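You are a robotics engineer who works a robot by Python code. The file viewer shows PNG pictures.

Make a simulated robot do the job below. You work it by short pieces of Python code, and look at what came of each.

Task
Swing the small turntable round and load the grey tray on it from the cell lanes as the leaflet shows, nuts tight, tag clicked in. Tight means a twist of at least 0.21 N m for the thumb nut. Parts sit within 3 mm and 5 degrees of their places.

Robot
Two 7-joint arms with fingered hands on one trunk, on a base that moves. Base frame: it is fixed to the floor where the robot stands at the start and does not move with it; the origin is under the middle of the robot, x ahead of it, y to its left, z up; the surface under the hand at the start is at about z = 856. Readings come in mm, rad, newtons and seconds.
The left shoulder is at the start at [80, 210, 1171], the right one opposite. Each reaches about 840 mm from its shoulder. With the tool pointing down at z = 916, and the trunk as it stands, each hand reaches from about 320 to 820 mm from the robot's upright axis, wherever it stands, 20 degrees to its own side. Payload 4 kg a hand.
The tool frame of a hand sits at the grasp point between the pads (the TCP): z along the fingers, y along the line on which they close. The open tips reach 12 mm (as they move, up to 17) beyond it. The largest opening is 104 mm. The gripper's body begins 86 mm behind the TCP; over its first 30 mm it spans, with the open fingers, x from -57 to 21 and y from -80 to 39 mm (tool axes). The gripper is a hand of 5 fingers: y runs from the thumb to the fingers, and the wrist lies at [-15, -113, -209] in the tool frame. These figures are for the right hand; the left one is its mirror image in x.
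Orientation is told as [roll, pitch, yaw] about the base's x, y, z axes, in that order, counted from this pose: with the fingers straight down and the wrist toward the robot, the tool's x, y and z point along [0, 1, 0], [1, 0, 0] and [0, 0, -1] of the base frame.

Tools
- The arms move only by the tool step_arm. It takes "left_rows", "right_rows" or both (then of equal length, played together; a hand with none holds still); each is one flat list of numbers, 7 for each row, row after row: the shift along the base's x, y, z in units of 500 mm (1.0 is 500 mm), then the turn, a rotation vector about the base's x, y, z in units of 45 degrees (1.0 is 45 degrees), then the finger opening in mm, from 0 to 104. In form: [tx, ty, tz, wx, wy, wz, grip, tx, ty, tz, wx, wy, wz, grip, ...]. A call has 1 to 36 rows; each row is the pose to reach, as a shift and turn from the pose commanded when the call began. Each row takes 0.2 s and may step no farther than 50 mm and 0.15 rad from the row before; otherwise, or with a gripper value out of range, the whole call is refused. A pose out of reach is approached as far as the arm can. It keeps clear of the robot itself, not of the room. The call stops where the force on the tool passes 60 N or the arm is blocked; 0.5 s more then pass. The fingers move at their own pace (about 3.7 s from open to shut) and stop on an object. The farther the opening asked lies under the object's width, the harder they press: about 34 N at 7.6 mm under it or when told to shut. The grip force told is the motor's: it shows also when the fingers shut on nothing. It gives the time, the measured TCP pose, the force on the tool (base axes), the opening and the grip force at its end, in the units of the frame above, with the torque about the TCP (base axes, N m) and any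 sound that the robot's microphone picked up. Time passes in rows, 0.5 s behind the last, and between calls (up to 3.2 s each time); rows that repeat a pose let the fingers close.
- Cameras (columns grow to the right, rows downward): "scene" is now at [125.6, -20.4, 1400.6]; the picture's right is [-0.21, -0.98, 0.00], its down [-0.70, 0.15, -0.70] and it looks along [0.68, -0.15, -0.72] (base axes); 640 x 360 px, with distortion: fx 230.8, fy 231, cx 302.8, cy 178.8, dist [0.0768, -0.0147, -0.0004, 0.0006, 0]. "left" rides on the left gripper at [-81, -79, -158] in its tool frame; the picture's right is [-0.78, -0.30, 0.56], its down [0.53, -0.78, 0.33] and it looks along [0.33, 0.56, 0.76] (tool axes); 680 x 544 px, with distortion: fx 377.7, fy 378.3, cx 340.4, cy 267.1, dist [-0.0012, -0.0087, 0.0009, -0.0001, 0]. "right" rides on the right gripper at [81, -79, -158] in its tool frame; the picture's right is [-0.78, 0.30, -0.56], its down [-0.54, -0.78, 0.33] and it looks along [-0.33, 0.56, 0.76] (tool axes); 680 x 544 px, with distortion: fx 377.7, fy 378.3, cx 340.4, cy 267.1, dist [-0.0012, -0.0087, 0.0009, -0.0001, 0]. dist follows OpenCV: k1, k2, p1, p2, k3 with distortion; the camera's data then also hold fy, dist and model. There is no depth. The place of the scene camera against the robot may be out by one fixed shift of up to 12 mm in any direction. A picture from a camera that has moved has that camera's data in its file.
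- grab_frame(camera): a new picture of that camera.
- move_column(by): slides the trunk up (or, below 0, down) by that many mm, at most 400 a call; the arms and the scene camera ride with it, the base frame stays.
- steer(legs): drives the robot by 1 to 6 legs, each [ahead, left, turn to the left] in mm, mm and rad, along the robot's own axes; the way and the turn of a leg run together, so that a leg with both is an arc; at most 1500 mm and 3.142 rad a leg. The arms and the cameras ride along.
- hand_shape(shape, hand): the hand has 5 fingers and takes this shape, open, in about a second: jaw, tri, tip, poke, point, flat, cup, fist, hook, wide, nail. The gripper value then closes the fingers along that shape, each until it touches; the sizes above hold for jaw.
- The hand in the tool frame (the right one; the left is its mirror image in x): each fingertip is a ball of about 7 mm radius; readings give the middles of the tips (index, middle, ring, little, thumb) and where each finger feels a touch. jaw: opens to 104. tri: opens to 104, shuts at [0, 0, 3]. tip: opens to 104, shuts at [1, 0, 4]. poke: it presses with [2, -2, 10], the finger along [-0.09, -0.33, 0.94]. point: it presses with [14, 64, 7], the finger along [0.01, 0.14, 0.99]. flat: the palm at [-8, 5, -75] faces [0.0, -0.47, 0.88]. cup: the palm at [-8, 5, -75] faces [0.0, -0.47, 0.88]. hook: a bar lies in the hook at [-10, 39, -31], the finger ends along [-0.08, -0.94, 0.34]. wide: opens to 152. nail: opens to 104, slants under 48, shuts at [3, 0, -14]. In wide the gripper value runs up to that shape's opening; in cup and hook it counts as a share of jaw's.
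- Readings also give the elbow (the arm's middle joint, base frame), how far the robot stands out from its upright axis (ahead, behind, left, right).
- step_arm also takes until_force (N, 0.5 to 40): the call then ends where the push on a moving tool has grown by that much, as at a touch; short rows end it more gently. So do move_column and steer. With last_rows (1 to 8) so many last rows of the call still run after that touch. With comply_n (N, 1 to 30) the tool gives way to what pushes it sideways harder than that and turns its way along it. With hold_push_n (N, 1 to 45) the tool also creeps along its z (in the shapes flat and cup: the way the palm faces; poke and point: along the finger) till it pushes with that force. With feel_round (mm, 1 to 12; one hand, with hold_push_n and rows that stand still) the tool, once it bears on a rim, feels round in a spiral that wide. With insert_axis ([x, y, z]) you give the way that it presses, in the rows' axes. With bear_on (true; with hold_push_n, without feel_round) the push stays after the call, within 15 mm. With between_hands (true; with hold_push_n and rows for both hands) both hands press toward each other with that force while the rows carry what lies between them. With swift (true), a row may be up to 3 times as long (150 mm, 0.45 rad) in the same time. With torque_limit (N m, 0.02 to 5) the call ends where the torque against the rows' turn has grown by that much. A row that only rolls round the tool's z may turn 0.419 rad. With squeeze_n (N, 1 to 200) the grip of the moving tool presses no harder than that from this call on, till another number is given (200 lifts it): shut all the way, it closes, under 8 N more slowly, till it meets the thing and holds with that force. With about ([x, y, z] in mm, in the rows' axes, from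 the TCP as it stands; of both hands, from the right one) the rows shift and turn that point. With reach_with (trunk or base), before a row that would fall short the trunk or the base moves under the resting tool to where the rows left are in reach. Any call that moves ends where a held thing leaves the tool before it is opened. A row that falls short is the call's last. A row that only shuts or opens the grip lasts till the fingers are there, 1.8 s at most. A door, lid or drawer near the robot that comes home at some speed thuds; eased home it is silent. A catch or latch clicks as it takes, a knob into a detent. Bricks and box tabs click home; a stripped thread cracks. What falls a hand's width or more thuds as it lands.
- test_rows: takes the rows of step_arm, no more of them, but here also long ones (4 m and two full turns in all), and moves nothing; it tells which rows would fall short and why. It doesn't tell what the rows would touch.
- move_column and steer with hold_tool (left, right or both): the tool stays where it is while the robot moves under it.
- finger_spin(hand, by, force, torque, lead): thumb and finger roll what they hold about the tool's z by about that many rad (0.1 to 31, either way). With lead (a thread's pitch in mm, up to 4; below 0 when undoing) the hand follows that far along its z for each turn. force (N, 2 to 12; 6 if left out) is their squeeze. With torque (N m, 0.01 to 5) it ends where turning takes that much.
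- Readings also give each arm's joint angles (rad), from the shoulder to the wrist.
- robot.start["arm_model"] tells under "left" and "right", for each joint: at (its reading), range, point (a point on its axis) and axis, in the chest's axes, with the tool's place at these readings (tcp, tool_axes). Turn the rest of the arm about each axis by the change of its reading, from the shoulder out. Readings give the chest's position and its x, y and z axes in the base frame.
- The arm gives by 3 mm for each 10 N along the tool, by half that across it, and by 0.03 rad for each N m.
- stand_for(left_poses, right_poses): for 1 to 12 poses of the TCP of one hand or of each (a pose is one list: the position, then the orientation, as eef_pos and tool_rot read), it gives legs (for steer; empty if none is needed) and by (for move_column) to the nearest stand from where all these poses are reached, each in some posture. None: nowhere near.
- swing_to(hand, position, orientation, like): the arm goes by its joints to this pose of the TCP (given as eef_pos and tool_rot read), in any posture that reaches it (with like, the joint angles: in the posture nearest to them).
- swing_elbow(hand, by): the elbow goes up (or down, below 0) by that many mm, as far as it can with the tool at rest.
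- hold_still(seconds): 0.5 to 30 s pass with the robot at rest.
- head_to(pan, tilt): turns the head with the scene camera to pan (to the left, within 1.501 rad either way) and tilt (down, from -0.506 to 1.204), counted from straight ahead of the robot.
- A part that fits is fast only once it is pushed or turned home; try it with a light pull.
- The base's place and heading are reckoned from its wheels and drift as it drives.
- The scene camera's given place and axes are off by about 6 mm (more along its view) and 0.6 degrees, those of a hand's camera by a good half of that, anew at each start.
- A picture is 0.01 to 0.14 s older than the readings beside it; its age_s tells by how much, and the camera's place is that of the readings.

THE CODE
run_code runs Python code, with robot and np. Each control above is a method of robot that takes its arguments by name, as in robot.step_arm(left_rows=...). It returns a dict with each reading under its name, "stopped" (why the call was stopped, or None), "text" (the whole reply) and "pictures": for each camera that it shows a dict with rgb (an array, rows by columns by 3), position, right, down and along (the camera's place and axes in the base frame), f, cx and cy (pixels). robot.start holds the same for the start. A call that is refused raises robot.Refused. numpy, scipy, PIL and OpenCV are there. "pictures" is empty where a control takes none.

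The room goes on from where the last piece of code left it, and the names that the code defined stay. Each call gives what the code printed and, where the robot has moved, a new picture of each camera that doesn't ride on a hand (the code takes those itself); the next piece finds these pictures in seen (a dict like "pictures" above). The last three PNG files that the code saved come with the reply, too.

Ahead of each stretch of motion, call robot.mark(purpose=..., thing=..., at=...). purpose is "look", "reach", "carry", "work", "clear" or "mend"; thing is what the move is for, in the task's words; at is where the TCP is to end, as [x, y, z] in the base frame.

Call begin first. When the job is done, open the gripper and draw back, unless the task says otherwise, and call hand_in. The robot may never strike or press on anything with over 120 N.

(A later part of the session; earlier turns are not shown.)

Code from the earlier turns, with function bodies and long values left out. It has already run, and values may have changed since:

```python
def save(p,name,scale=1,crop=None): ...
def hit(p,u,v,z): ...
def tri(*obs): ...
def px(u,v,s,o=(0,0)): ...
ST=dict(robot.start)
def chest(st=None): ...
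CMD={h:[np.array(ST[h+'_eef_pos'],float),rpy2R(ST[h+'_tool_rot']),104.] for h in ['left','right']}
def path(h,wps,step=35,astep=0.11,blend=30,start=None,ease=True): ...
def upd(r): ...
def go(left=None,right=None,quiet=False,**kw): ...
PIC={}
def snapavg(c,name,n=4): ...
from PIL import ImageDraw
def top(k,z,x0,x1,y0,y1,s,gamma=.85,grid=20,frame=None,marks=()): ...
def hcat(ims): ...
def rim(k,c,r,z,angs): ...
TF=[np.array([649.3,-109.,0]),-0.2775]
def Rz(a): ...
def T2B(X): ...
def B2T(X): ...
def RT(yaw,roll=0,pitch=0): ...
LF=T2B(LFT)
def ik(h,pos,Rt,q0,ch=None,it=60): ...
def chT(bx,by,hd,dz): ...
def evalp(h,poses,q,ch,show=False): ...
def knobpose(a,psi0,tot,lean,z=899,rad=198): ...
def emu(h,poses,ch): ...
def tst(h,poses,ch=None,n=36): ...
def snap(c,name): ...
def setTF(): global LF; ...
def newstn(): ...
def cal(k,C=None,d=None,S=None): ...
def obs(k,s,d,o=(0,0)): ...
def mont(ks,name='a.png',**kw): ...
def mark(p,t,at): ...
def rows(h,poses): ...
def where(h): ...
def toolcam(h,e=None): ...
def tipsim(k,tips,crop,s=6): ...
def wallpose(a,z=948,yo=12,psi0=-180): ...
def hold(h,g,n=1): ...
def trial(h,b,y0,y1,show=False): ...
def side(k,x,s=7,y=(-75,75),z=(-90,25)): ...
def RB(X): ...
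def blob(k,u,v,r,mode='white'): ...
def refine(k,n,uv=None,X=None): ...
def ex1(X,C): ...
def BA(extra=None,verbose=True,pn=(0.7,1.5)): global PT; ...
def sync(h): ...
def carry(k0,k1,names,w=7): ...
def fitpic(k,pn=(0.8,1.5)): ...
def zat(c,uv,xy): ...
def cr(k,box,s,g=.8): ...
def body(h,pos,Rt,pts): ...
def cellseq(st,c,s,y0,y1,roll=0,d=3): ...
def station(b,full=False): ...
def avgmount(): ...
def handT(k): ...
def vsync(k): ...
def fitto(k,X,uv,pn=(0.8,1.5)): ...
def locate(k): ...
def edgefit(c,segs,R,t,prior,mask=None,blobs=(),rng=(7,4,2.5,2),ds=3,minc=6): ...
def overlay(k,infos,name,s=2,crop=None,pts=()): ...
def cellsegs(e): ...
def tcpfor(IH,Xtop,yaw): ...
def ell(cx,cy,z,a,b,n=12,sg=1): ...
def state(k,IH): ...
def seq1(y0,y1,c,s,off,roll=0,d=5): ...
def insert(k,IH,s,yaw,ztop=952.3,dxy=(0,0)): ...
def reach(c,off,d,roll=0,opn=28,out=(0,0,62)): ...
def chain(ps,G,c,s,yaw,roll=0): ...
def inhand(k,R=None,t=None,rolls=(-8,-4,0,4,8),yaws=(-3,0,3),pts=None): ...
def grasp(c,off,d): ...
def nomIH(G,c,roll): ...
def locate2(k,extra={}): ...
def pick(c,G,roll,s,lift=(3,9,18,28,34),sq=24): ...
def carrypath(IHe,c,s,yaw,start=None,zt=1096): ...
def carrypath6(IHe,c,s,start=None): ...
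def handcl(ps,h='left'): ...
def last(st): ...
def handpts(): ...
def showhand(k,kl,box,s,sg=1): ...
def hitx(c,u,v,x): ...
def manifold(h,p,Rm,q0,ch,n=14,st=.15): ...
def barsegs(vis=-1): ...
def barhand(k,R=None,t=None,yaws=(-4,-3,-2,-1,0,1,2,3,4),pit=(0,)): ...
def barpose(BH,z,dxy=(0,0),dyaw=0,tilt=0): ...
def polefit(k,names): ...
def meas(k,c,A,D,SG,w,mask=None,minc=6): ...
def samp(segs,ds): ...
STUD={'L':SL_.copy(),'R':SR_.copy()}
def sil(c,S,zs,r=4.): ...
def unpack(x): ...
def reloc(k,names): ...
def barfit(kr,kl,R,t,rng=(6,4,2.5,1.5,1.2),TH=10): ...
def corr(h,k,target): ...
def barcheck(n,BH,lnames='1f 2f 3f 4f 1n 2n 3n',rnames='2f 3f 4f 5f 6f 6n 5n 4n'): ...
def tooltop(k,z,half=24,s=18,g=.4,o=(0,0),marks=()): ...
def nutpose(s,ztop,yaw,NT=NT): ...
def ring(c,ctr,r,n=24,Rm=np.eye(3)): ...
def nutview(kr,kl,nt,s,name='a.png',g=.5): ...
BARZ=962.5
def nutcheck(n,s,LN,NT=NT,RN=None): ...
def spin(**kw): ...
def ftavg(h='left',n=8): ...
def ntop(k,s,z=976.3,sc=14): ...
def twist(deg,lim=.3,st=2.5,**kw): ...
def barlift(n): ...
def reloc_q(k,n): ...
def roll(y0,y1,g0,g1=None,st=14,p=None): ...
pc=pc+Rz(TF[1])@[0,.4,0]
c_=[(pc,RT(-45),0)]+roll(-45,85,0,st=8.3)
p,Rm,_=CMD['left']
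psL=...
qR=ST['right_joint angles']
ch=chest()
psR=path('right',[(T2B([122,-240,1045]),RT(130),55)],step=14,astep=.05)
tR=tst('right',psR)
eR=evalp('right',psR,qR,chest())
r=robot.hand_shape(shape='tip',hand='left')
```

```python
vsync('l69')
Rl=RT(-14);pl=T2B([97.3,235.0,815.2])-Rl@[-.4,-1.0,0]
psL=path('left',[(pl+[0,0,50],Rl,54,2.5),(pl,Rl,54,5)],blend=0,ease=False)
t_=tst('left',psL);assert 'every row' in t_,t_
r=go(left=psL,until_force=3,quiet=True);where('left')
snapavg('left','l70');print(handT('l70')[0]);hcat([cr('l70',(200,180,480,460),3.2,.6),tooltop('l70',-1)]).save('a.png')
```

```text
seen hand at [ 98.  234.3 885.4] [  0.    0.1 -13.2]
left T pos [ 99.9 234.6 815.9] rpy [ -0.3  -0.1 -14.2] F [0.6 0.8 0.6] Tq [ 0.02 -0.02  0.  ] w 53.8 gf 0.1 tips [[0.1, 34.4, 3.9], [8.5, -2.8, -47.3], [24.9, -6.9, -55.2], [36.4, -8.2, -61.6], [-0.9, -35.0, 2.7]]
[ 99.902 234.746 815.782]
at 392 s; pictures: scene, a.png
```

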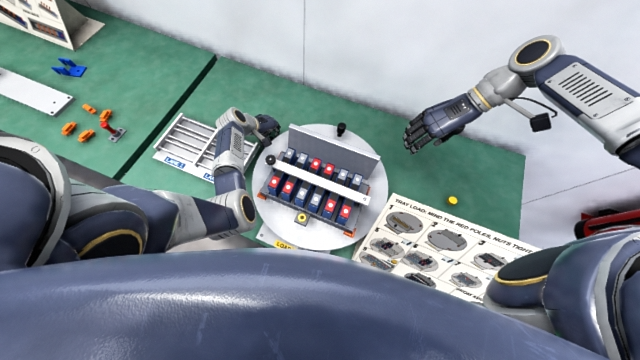

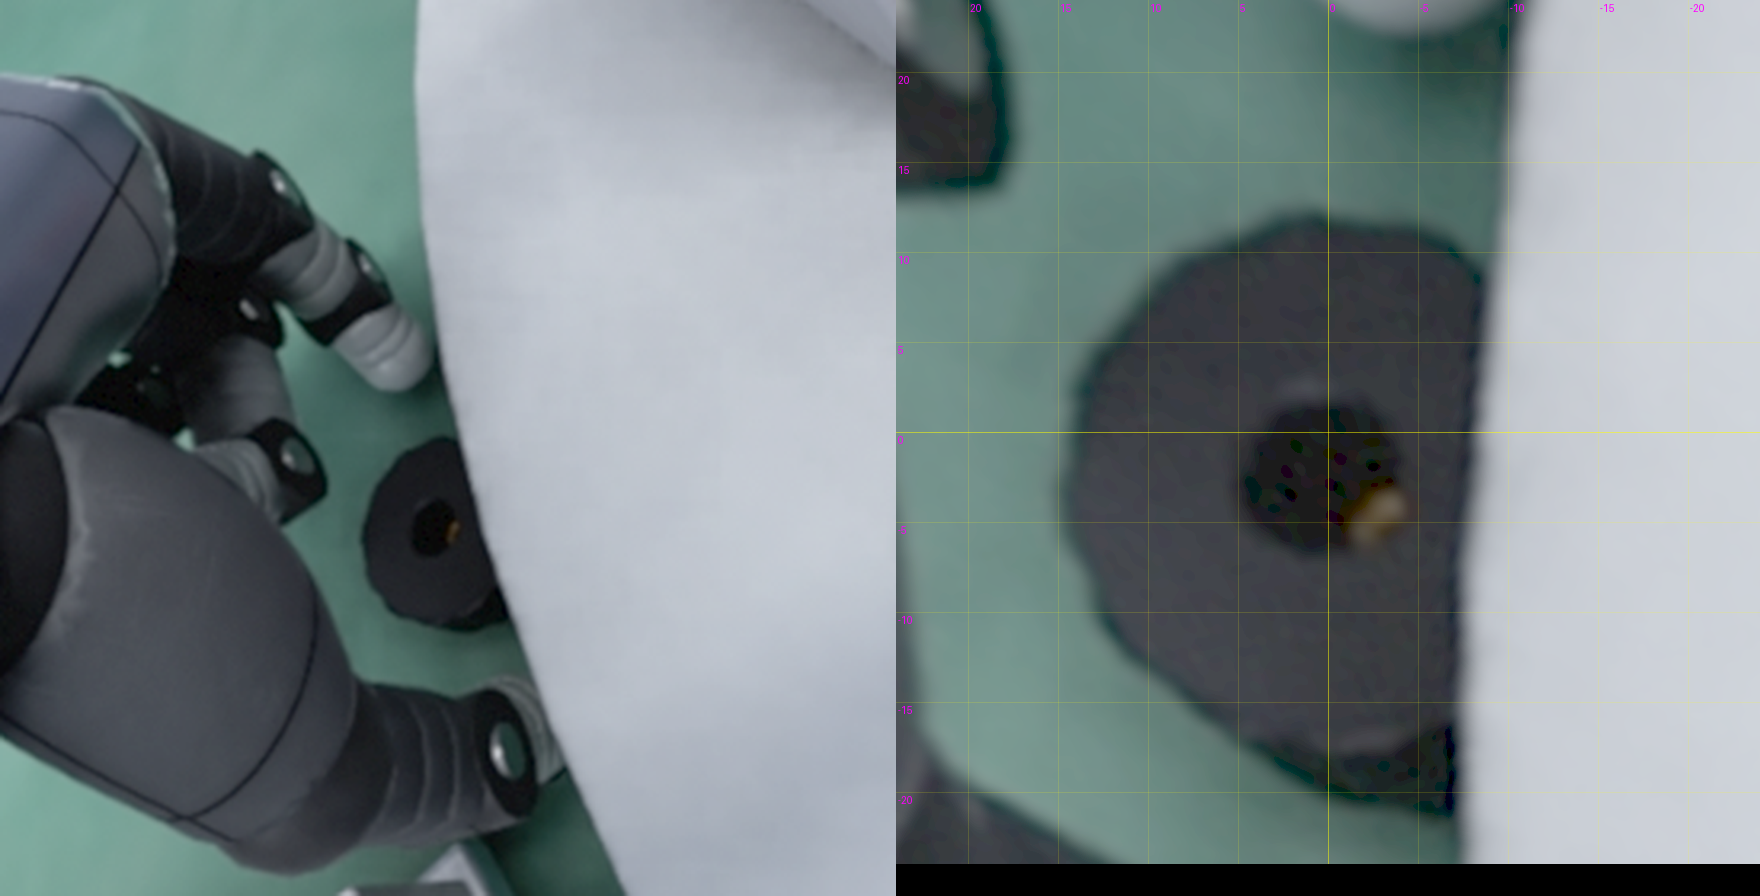

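```python
RN='6n 5n 4n 3n 2n 6f 5f 4f 3f';reloc('r69',RN)
print(PT['lfTL'],B2T(LF[0]),B2T(LF[1]),tri((cal('r69'),*px(1349-952,36,1.4)),(cal('r19'),*px(405,187,2))))
print('stud R',tri((cal('r69'),*px(1345-952,172,1.4)),(cal('r58'),*px(148,745,2)),(cal('r57'),*px(96,78,2.2,(0,80)))),STUD['R'])
r=go(left=hold('left',0,2),squeeze_n=6,quiet=True);where('left');print(ST.get('left_touch'))
assert 20<ST['left_width']<28
p0,Rl,_=CMD['left']
mark('carry','thumb nut',nutpose('R',983,-8)[0])
psL=path('left',[(p0+Rz(TF[1])@[1,2,20],None,0,7),(p0+Rz(TF[1])@[2,4,75],None,0,14),(T2B([80,225,1025]),RT(-12),0),(T2B([-45,-100,1020]),RT(-8),0),nutpose('R',1008,-8)+(10,)],step=28,blend=35)
psL=[q for q in psL if B2T(q[0])[1]>-135]
t_=tst('left',psL);print(t_,len(psL));evalp('left',psL[::3]+psL[-1:],ST['left_joint angles'],chest(),True)
snapavg('left','l71');tooltop('l71',-1).save('a.png')
```

```text
r69 [ 3.2 -0.5  1.4 -0.6 -0.  -0.4] {'6n': 0.2, '5n': 0.0, '4n': 0.3, '3n': 0.1, '2n': 0.1, '6f': 0.2, '5f': 0.1, '4f': 0.1, '3f': 0.2}
[ -50.349 -193.304 1064.776] [ -52. -192. 1067.] [ -54. -612. 1067.] (array([ -49.409, -194.122, 1064.023]), array([0.325, 0.325]))
stud R (array([ -49.167, -150.051,  976.239]), array([0.45 , 0.434, 0.615])) [ -49.181 -149.636  977.943]
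left T pos [ 99.7 234.7 815.9] rpy [ -0.5  -0.1 -14.2] F [-0.9 -0.4 -0.2] Tq [ 0.    0.   -0.04] w 24.0 gf 5.9 tips [[0.2, 19.8, 4.0], [8.6, -3.1, -52.2], [24.1, -7.2, -61.4], [34.4, -7.5, -66.6], [-0.1, -20.2, 3.5]]
[[0.9, 14.3, 3.1], None, None, None, [-2.2, -15.1, 2.6]]
every row is in reach 28
[ 99. 235. 819.] cl 318 11 e 0.0 [-0.24  0.43  0.66  0.91  0.33 -0.88 -1.1 ] elb [-253.  119. 1100.] wr [  -8.  277. 1028.]
[100. 237. 845.] cl 317 11 e 0.0 [-0.25  0.42  0.65  1.01  0.31 -0.96 -1.04] elb [-256.  116. 1099.] wr [  -7.  279. 1054.]
[ 99. 238. 885.] cl 316 11 e 0.0 [-0.28  0.41  0.65  1.15  0.28 -1.08 -0.97] elb [-258.  114. 1098.] wr [  -7.  280. 1094.]
[ 90. 232. 958.] cl 313 11 e 0.0 [-0.32  0.41  0.63  1.41  0.23 -1.29 -0.83] elb [-260.  110. 1097.] wr [ -17.  272. 1167.]
[  74.  209. 1022.] cl 309 11 e 0.0 [-0.39  0.41  0.61  1.64  0.18 -1.47 -0.69] elb [-261.  103. 1097.] wr [ -34.  247. 1231.]
[  46.  135. 1024.] cl 257 35 e 0.0 [-0.61  0.24  0.57  1.82  0.13 -1.43 -0.42] elb [-314.   99. 1084.] wr [ -63.  171. 1233.]
[  16.   59. 1022.] cl 188 35 e 0.0 [-0.83  0.12  0.47  1.93  0.   -1.39 -0.09] elb [-352.  110. 1079.] wr [ -93.   93. 1232.]
[ -13.  -18. 1021.] cl 133 35 e 0.0 [-1.01  0.09  0.33  1.95 -0.18 -1.4   0.23] elb [-361.  118. 1079.] wr [-123.   15. 1230.]
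[ -41.  -93. 1019.] cl 79 29 e 0.0 [-1.17  0.15  0.2   1.88 -0.36 -1.46  0.5 ] elb [-351.  106. 1080.] wr [-151.  -62. 1228.]
[ -47. -126. 1013.] cl 45 28 e 0.0 [-1.22  0.2   0.15  1.8  -0.41 -1.46  0.6 ] elb [-343.   94. 1081.] wr [-157.  -95. 1222.]
[ -47. -126. 1013.] cl 45 28 e 0.0 [-1.22  0.2   0.15  1.8  -0.41 -1.46  0.6 ] elb [-343.   94. 1081.] wr [-157.  -95. 1222.]
at 394 s; pictures: scene, a.png
```

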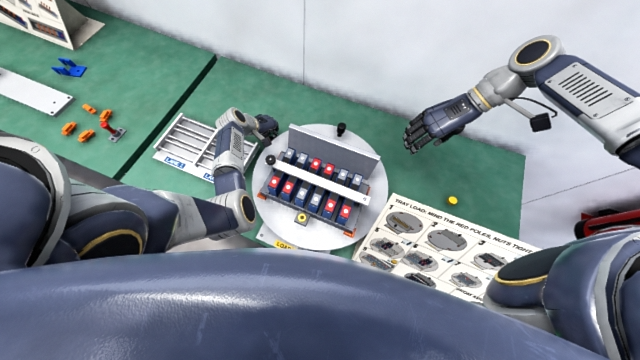

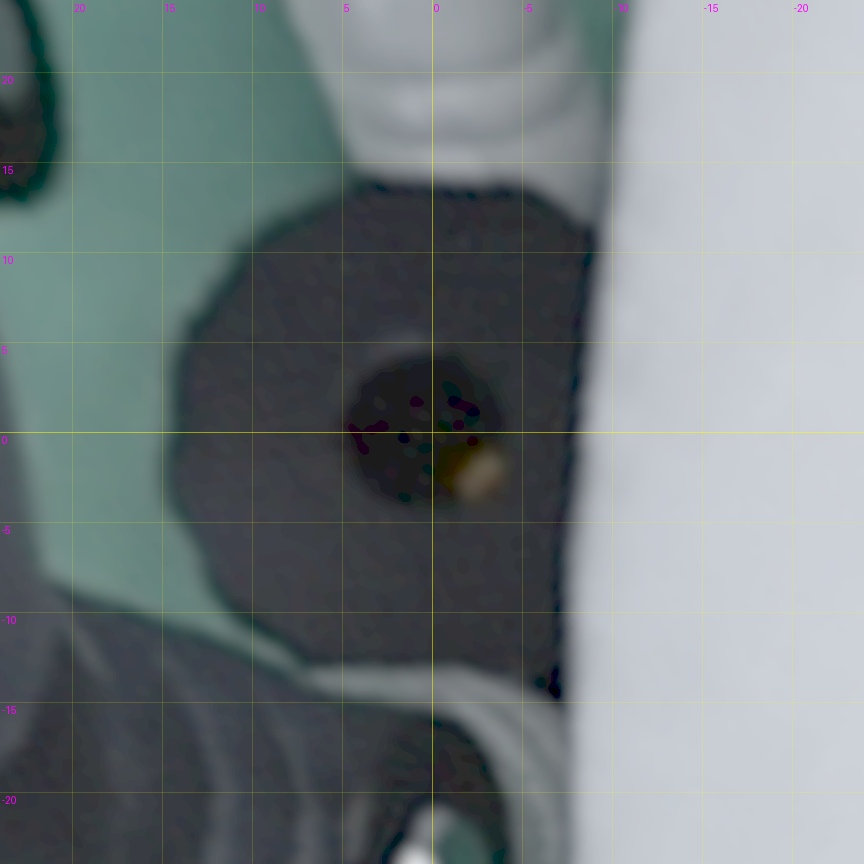

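```python
psL=path('left',[(p0+Rz(TF[1])@[1,2,20],None,0,7),(p0+Rz(TF[1])@[2,4,75],None,0,14),(T2B([80,225,1025]),RT(-12),0),(T2B([-42,-85,1018]),RT(-8),0),(T2B([-48.5,-128,1004]),RT(-8),0,15)],step=28,blend=35)
t_=tst('left',psL);assert 'every row' in t_,t_
r=go(left=psL,quiet=True);where('left');print(B2T(ST['left_elbow']))
snapavg('left','l72');snapavg('right','r72');save(PIC['l72'],'a.png',2);save(PIC['r72'],'b.png',2);hcat([tooltop('l71',-1),tooltop('l72',-1)]).save('c.png')
```

```text
left T pos [ -46.1 -129.1 1004.3] rpy [-0.3 -0.2 -8.4] F [-0.4 -0.5 -0.9] Tq [-0.05  0.01  0.01] w 24.2 gf 6.0 tips [[0.2, 19.8, 4.0], [8.3, -2.0, -59.0], [24.8, -4.8, -64.6], [37.5, -5.2, -71.6], [0.4, -21.3, 3.0]]
[-342.153  101.625 1084.1  ]
at 400 s; pictures: scene, a.png, b.png, c.png
```

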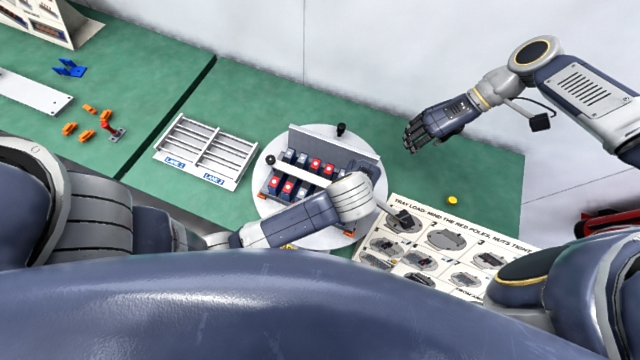

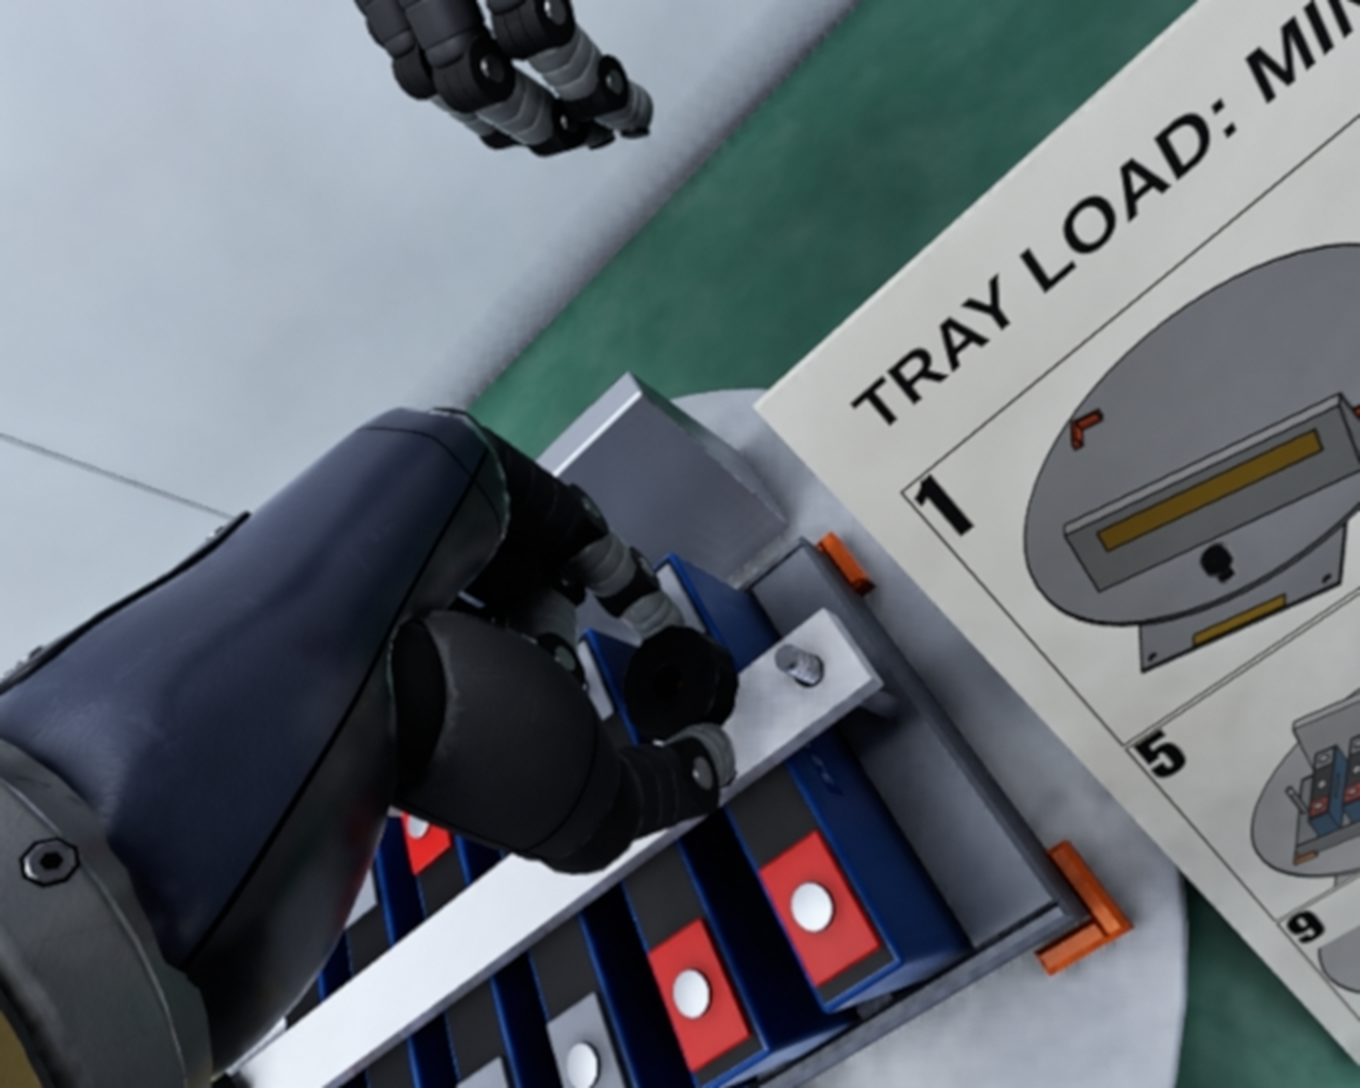

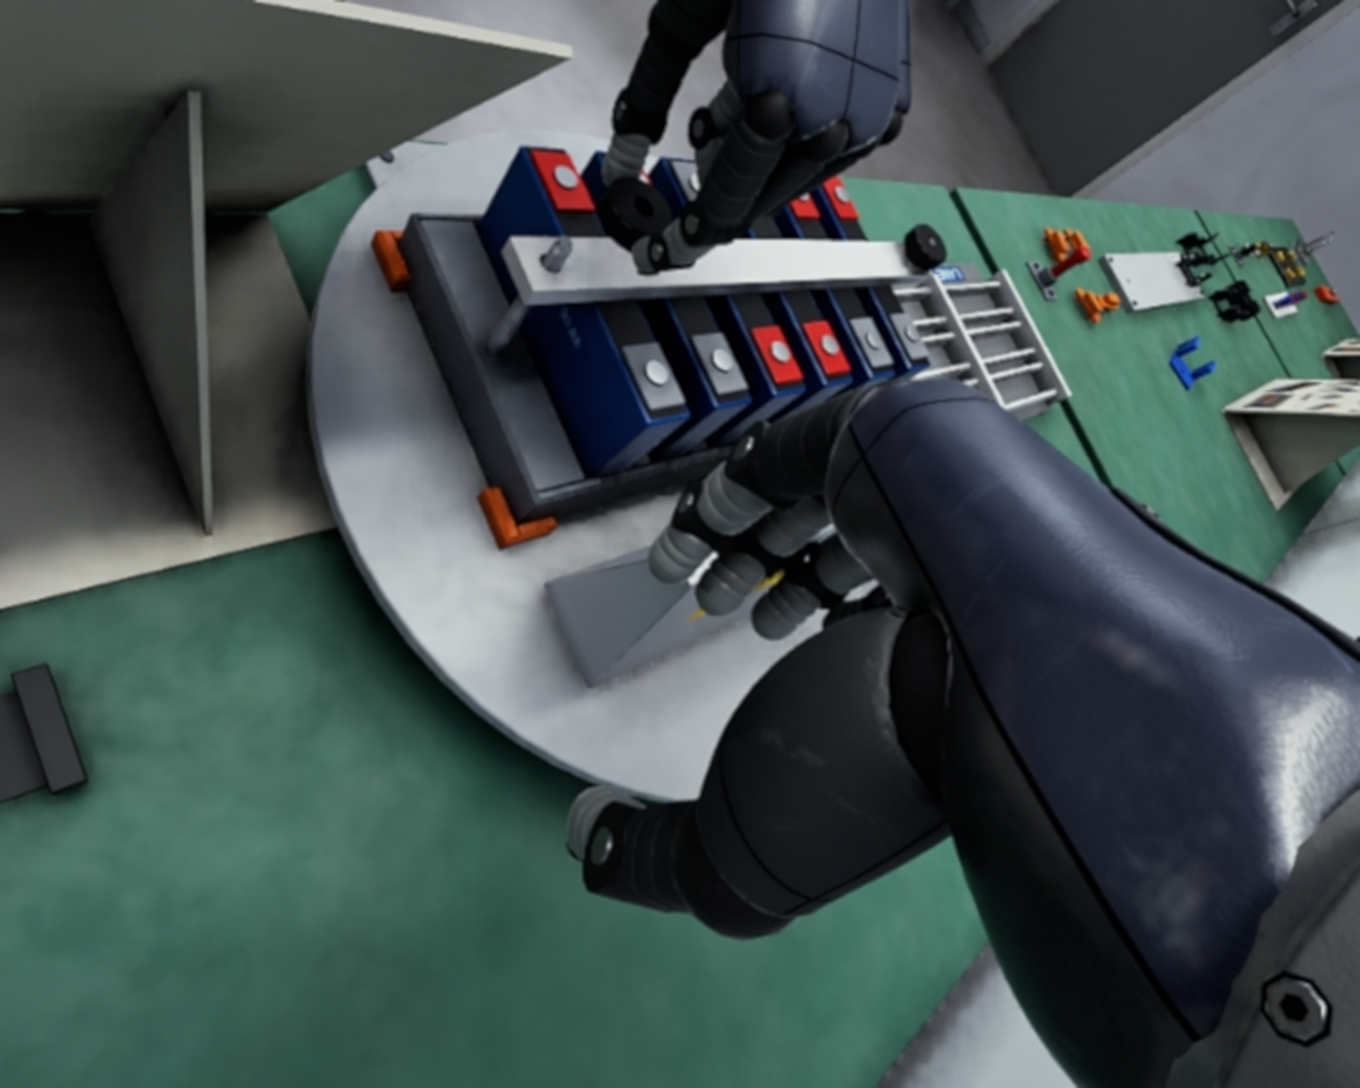

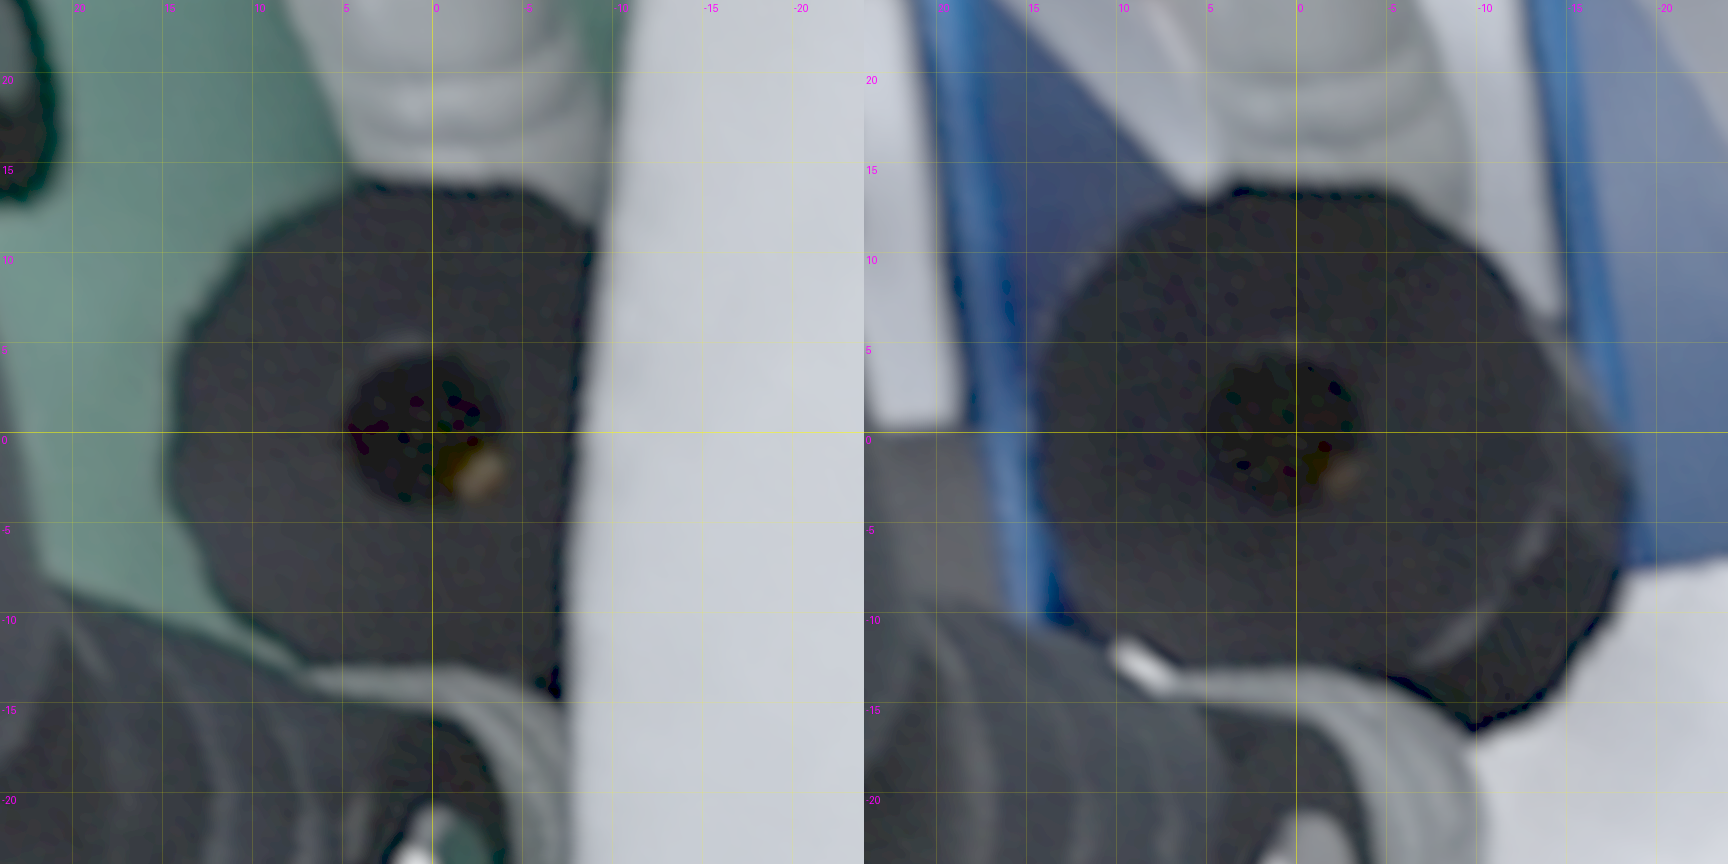

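```python
NT2=np.array([.5,.1,-1.]);RN='6n 6f 5f 4f 3f 2f'
reloc('l72','6n 5n 4n');reloc('r72',RN)
STUD['R']=np.array([-49.0,-149.85,978.2])
c=cal('l72');print(hit(c,*px(786,657,2),978.2),zat(c,px(755,407,2),(-50,-193.7)))
p,Rm=handT('l72');print(p);nt=p+Rm@NT2
ims=[]
for k,box,sc in (('r72',(255,75,355,155),10),('l72',(305,295,445,385),7)):
    c=cal(k);im=cr(k,box,sc,.5);dr=ImageDraw.Draw(im)
    for pts,col in ((np.r_[ring(c,nt,4.4,12),ring(c,nt,14.3),ring(c,nt-[0,0,10],14.8)],(255,255,0)),(np.r_[ring(c,STUD['R'],3.4,10),ring(c,np.r_[STUD['R'][:2],BARZ],4.0,12)],(255,0,255))):
        for a,b in (pts-box[:2]+.5)*sc-.5: dr.ellipse([a-2,b-2,a+2,b+2],fill=col)
    ims.append(im)
hcat(ims).save('a.png')
```

```text
l72 [-1.2  1.3  0.7 -0.2 -0.4  0. ] {'6n': 0.3, '5n': 0.1, '4n': 0.1}
r72 [ 3.1 -0.2  1.3 -0.1 -0.1  0.4] {'6n': 0.1, '6f': 0.1, '5f': 0.2, '4f': 0.1, '3f': 0.2, '2f': 0.2}
[ -49.89  -149.975  978.2  ] [ -50.106 -192.598 1062.859]
[ -47.055 -127.105 1002.665]
at 400 s; pictures: a.png
```

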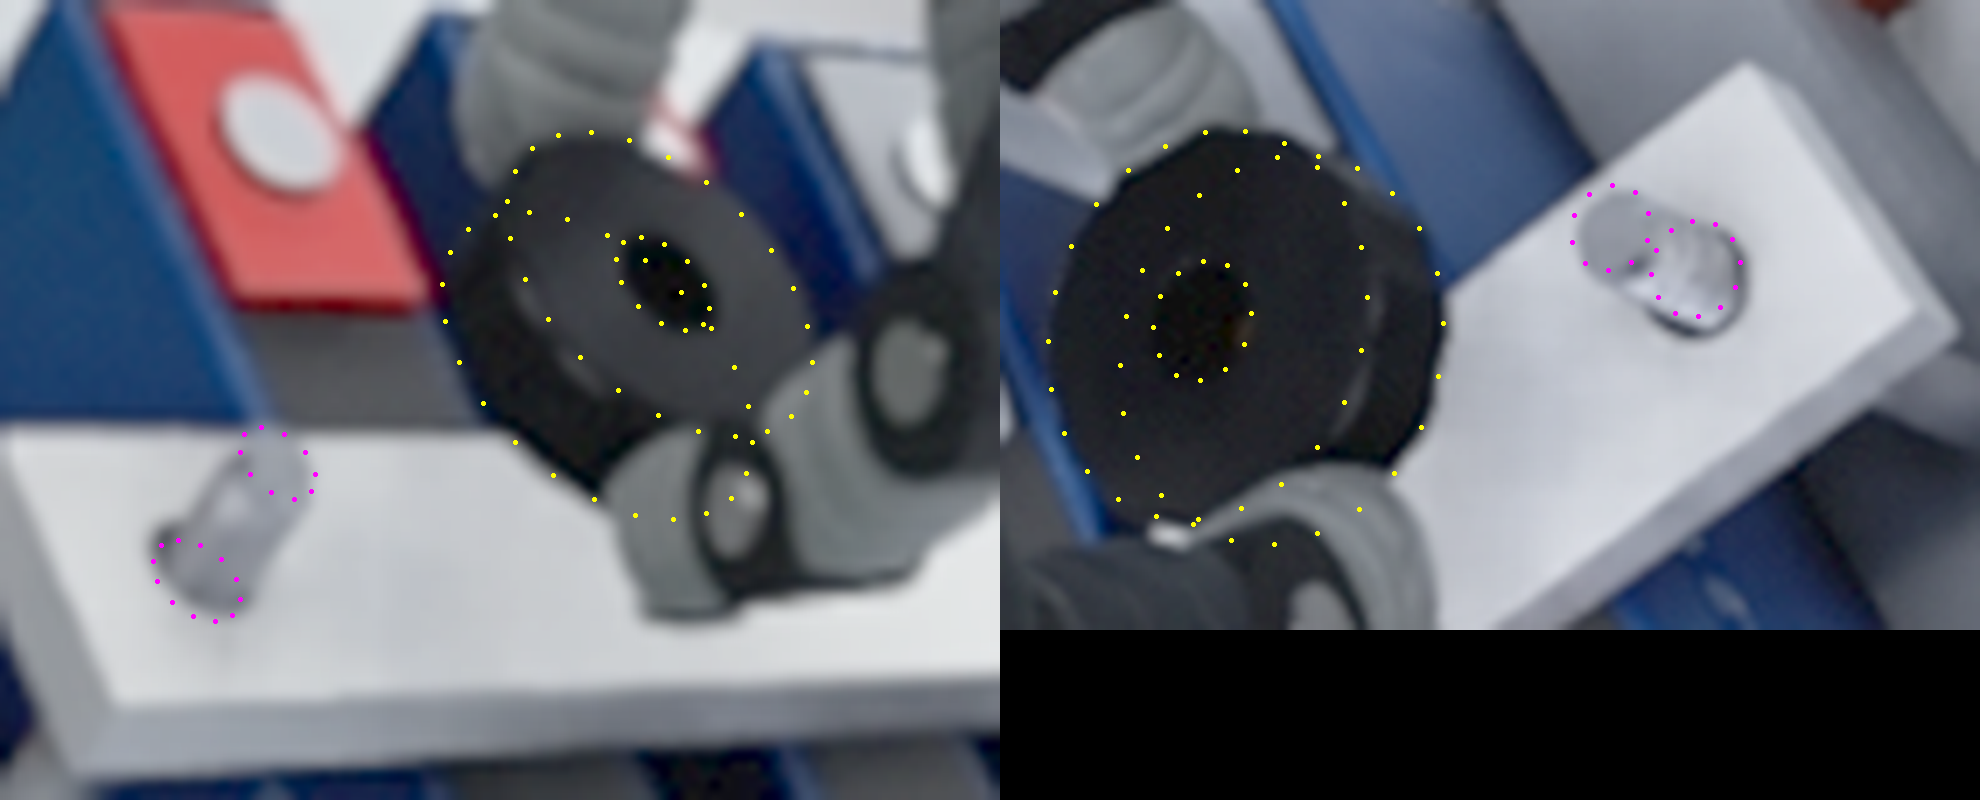

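```python
STUD['R']=np.array([-49.5,-149.85,978.2])
vsync('l72')
psL=path('left',[nutpose('R',1000,-8,NT2),nutpose('R',996.5,-8,NT2)+(2,)],step=5,blend=3)
r=go(left=psL,until_force=3,quiet=True);where('left')
LNR='6n 5n 4n';nutcheck('73','R',LNR,NT2,RN);save(PIC['r73'],'b.png',2,(150,0,500,220))
```

```text
seen hand at [ -47.1 -127.1 1002.7] [-0.3 -0.2 -8.4]
left T pos [ -49.8 -151.4  995.9] rpy [ 0.2  0.2 -7.9] F [0.8 0.3 0.1] Tq [0.   0.   0.02] w 25.7 gf 6.1 tips [[-0.3, 17.7, 4.1], [8.3, -2.0, -59.0], [25.4, -4.3, -65.0], [36.9, -4.9, -71.1], [0.3, -21.7, 2.7]]
r73 [ 3.2 -0.2  0.8 -0.3 -0.2  0.2] {'6f': 0.3, '5f': 0.1, '4f': 0.1, '3f': 0.2, '2f': 0.3}
l73 [-0.5  1.2  0.4 -0.1  0.   0.2] {'6n': 0.3, '5n': 0.3}
hand [ -50.21 -150.7   996.05] [ 0.15  0.09 -7.87] nut top - stud top [-0.54 -0.37 18.85]
at 402 s; pictures: scene, a.png, b.png
```

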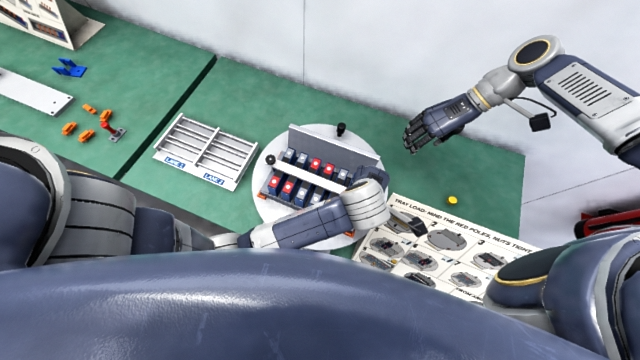

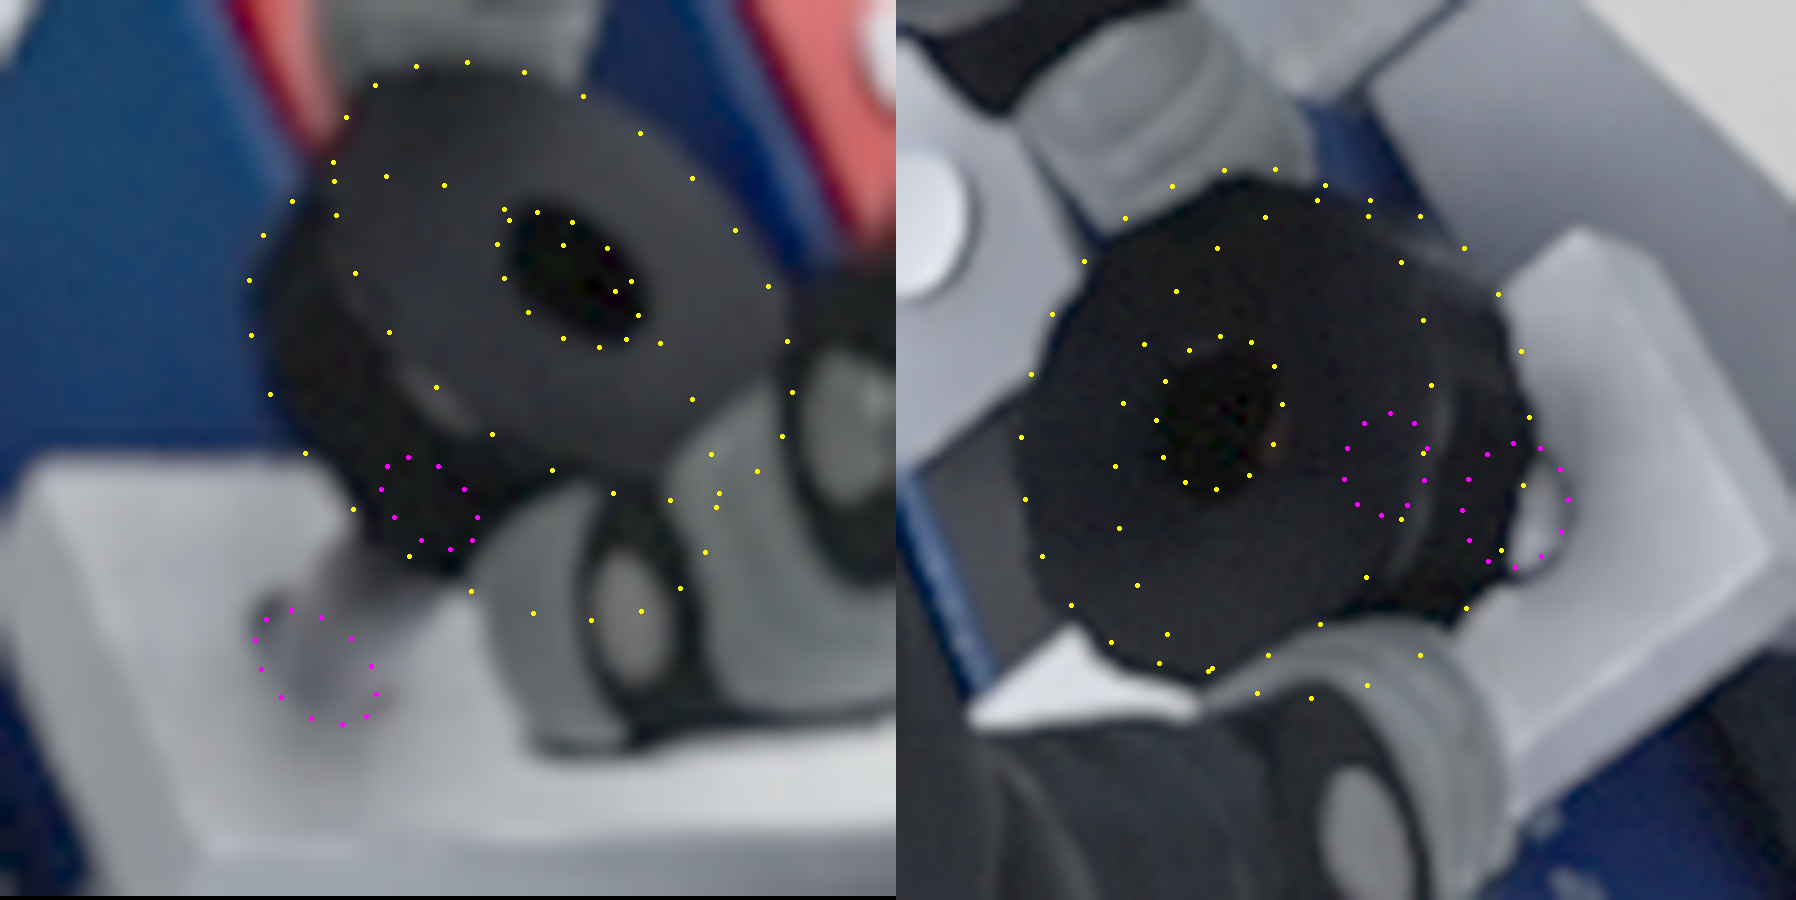

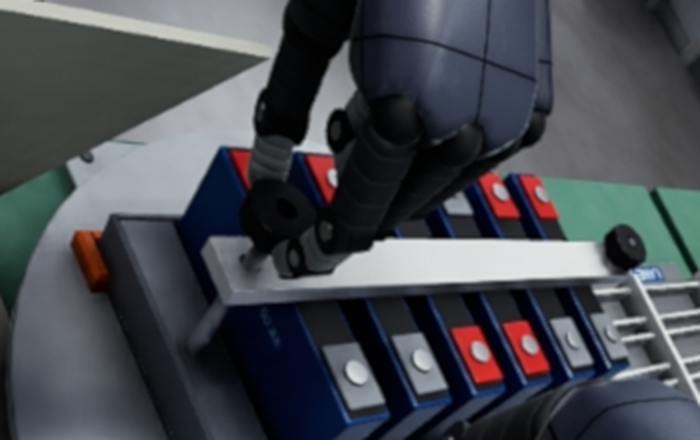

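```python
NT2=np.array([.8,-.5,-1.]);vsync('l73')
psL=[nutpose('R',z,-8,NT2) for z in (996,994.7,993.4,992,990.5,989,987.5,986.2,985.2,984.4,983.6,982.8,982,981.3,980.6)]
r=go(left=psL,until_force=2.5);where('left')
nutcheck('74','R',LNR,NT2,RN)
```

```text
seen hand at [ -50.2 -150.7  996.1] [ 0.2  0.1 -7.9]
STOPPED stopped in row 15 (left hand): the force on the tool changed by as much as was asked; the commanded pose now lies on the row's line, as far along as the tool got
t: 405.9 | left_eef_pos: [562.3, -242.5, 981.3] | left_tool_rot: [0.003, 0.003, -0.416] | left_wrist_force: [0.2, 1.5, 0.7] | left_ft_torque: [0.01, 0.01, 0.01] | left_width: 25.9 | left_grip_force: 6.3 | left_shape: tip | left_touch: [[1.5, 13.4, 4.2], -, -, -, [-2.2, -15.6, 3.2]] | left_joint angles: [-1.236, 0.208, 0.096, 1.677, -0.445, -1.393, 0.703] | left_elbow: [349.4, 70.7, 1081.4] | left joints allow a turn about the tool's z of: [4.014, -2.618] | robot x, y, heading: [255.3, -96.6, -0.016] | chest position: [256.8, -97.6, 1378.7] | stopped in row 15 (left hand): the force on the tool changed by as much as was asked; the commanded pose now lies on the row's line, as far along as the tool got
left T pos [ -49.8 -151.6  981.3] rpy [ 0.2  0.2 -7.9] F [-0.2  1.5  0.7] Tq [0.01 0.01 0.01] w 25.9 gf 6.3 tips [[-0.3, 17.7, 4.1], [8.3, -2.0, -59.0], [25.4, -4.3, -65.0], [36.9, -4.9, -71.1], [0.1, -21.1, 2.9]]
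r74 [ 2.8 -0.1  0.8 -1.2  0.7 -2.2] {'6n': 1.7, '6f': 0.5, '5f': 0.3, '4f': 0.1, '3f': 0.1, '2f': 0.3}
l74 [-0.6  1.   0.6  0.1  0.   0.2] {'6n': 0.4, '5n': 0.3}
hand [ -49.   -150.37  982.35] [ 0.23  0.1  -7.89] nut top - stud top [0.11 0.33 5.15]
at 406 s; pictures: scene, a.png
```

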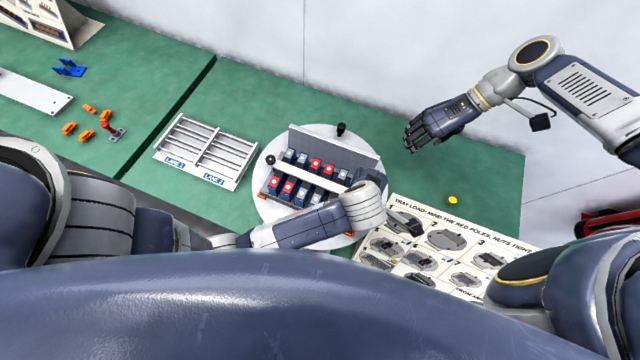

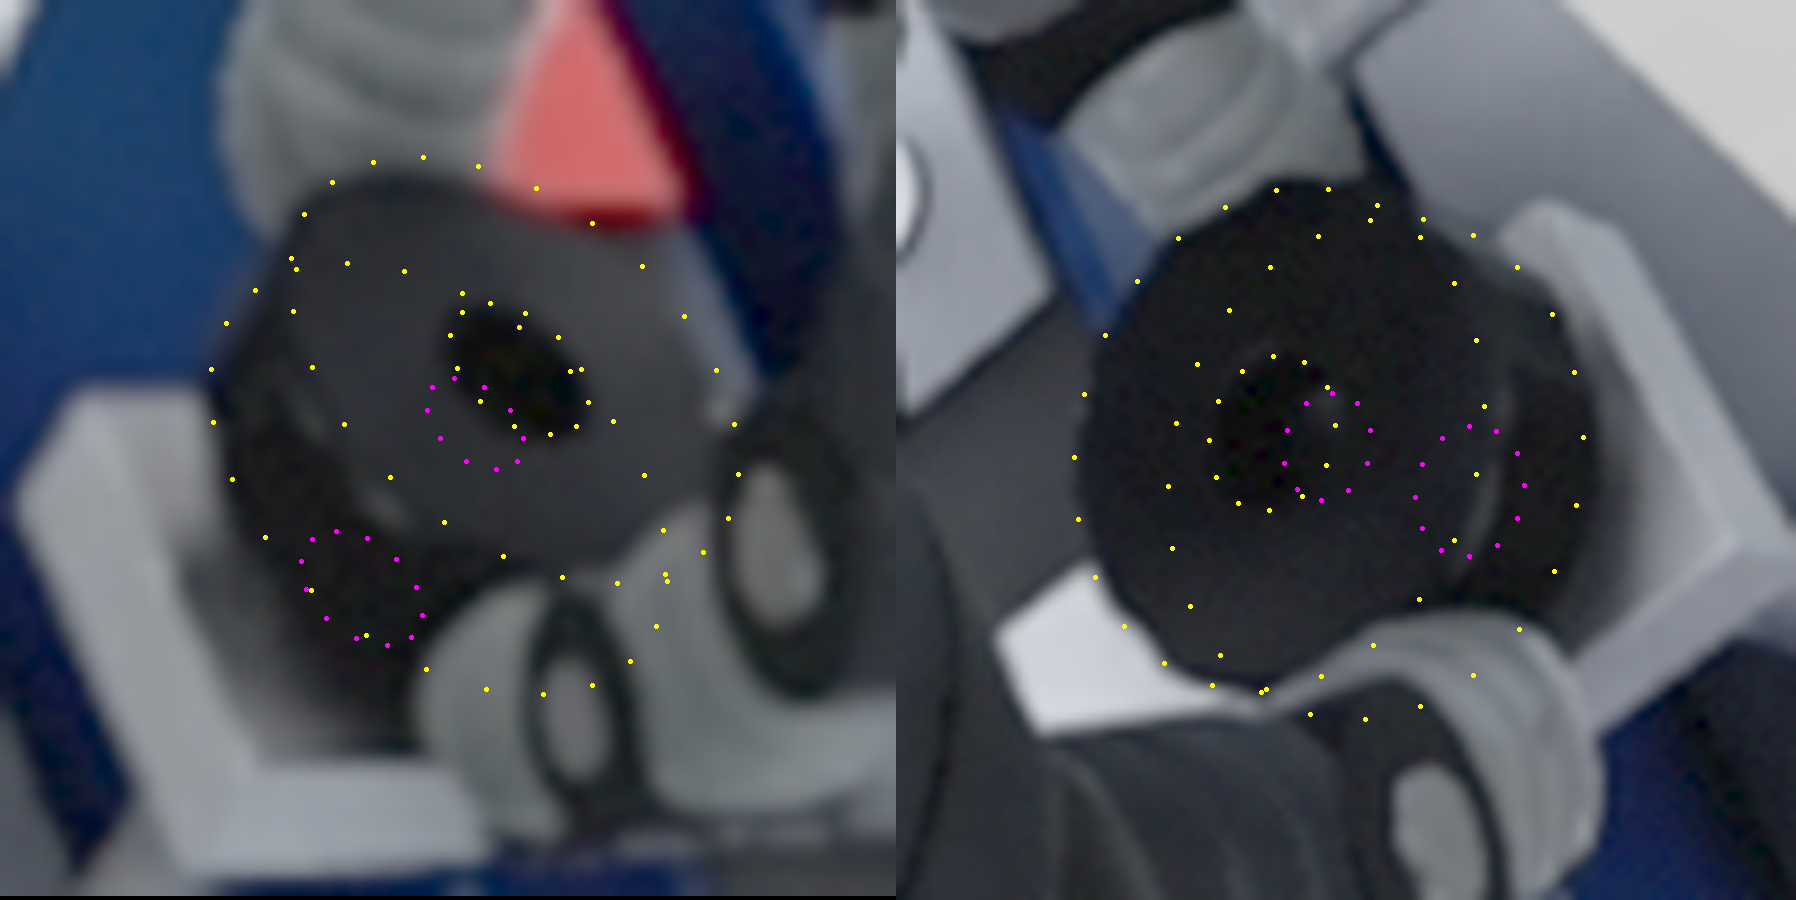

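```python
mark('work','thumb nut',nutpose('R',977,-8,NT2)[0])
r=spin(by=15.7,force=6,lead=1.5)
RN='6f 5f 4f 3f 2f';nutcheck('75','R',LNR,NT2,RN);hcat([ntop(k,'R',978.2,13) for k in ('l74','l75')]).save('b.png')
```

```text
t: 455.5 | left_eef_pos: [563.9, -243.2, 977.7] | left_tool_rot: [0.003, 0.003, -0.416] | left_wrist_force: [-0.6, -0.2, 0.2] | left_ft_torque: [0.01, 0.02, 0.03] | left_width: 33.5 | left_grip_force: 0.1 | left_shape: tip | left_joint angles: [-1.234, 0.201, 0.096, 1.67, -0.445, -1.381, 0.709] | left_elbow: [347.6, 75.5, 1083.7] | fingers rolled: 15.673 | strokes: 25 None
left T pos [ -48.  -151.8  977.7] rpy [ 0.2  0.2 -7.9] F [-0.5 -0.4  0.2] Tq [0.   0.02 0.03] w 33.5 gf 0.1 tips [[-1.3, 22.1, 4.4], [7.3, -2.8, -51.8], [25.3, -5.6, -59.0], [36.8, -5.8, -65.6], [-1.4, -24.6, 2.3]]
r75 [ 2.8 -0.4  0.6 -0.8 -0.2  1.2] {'6f': 0.3, '5f': 0.2, '4f': 0.0, '3f': 0.1, '2f': 0.4}
l75 [-0.2  1.5  0.5  0.1  0.3  0.2] {'6n': 0.3, '5n': 0.3}
hand [ -49.1  -149.73  977.89] [ 0.15  0.13 -7.89] nut top - stud top [0.02 0.98 0.7 ]
at 455 s; pictures: scene, a.png, b.png
```

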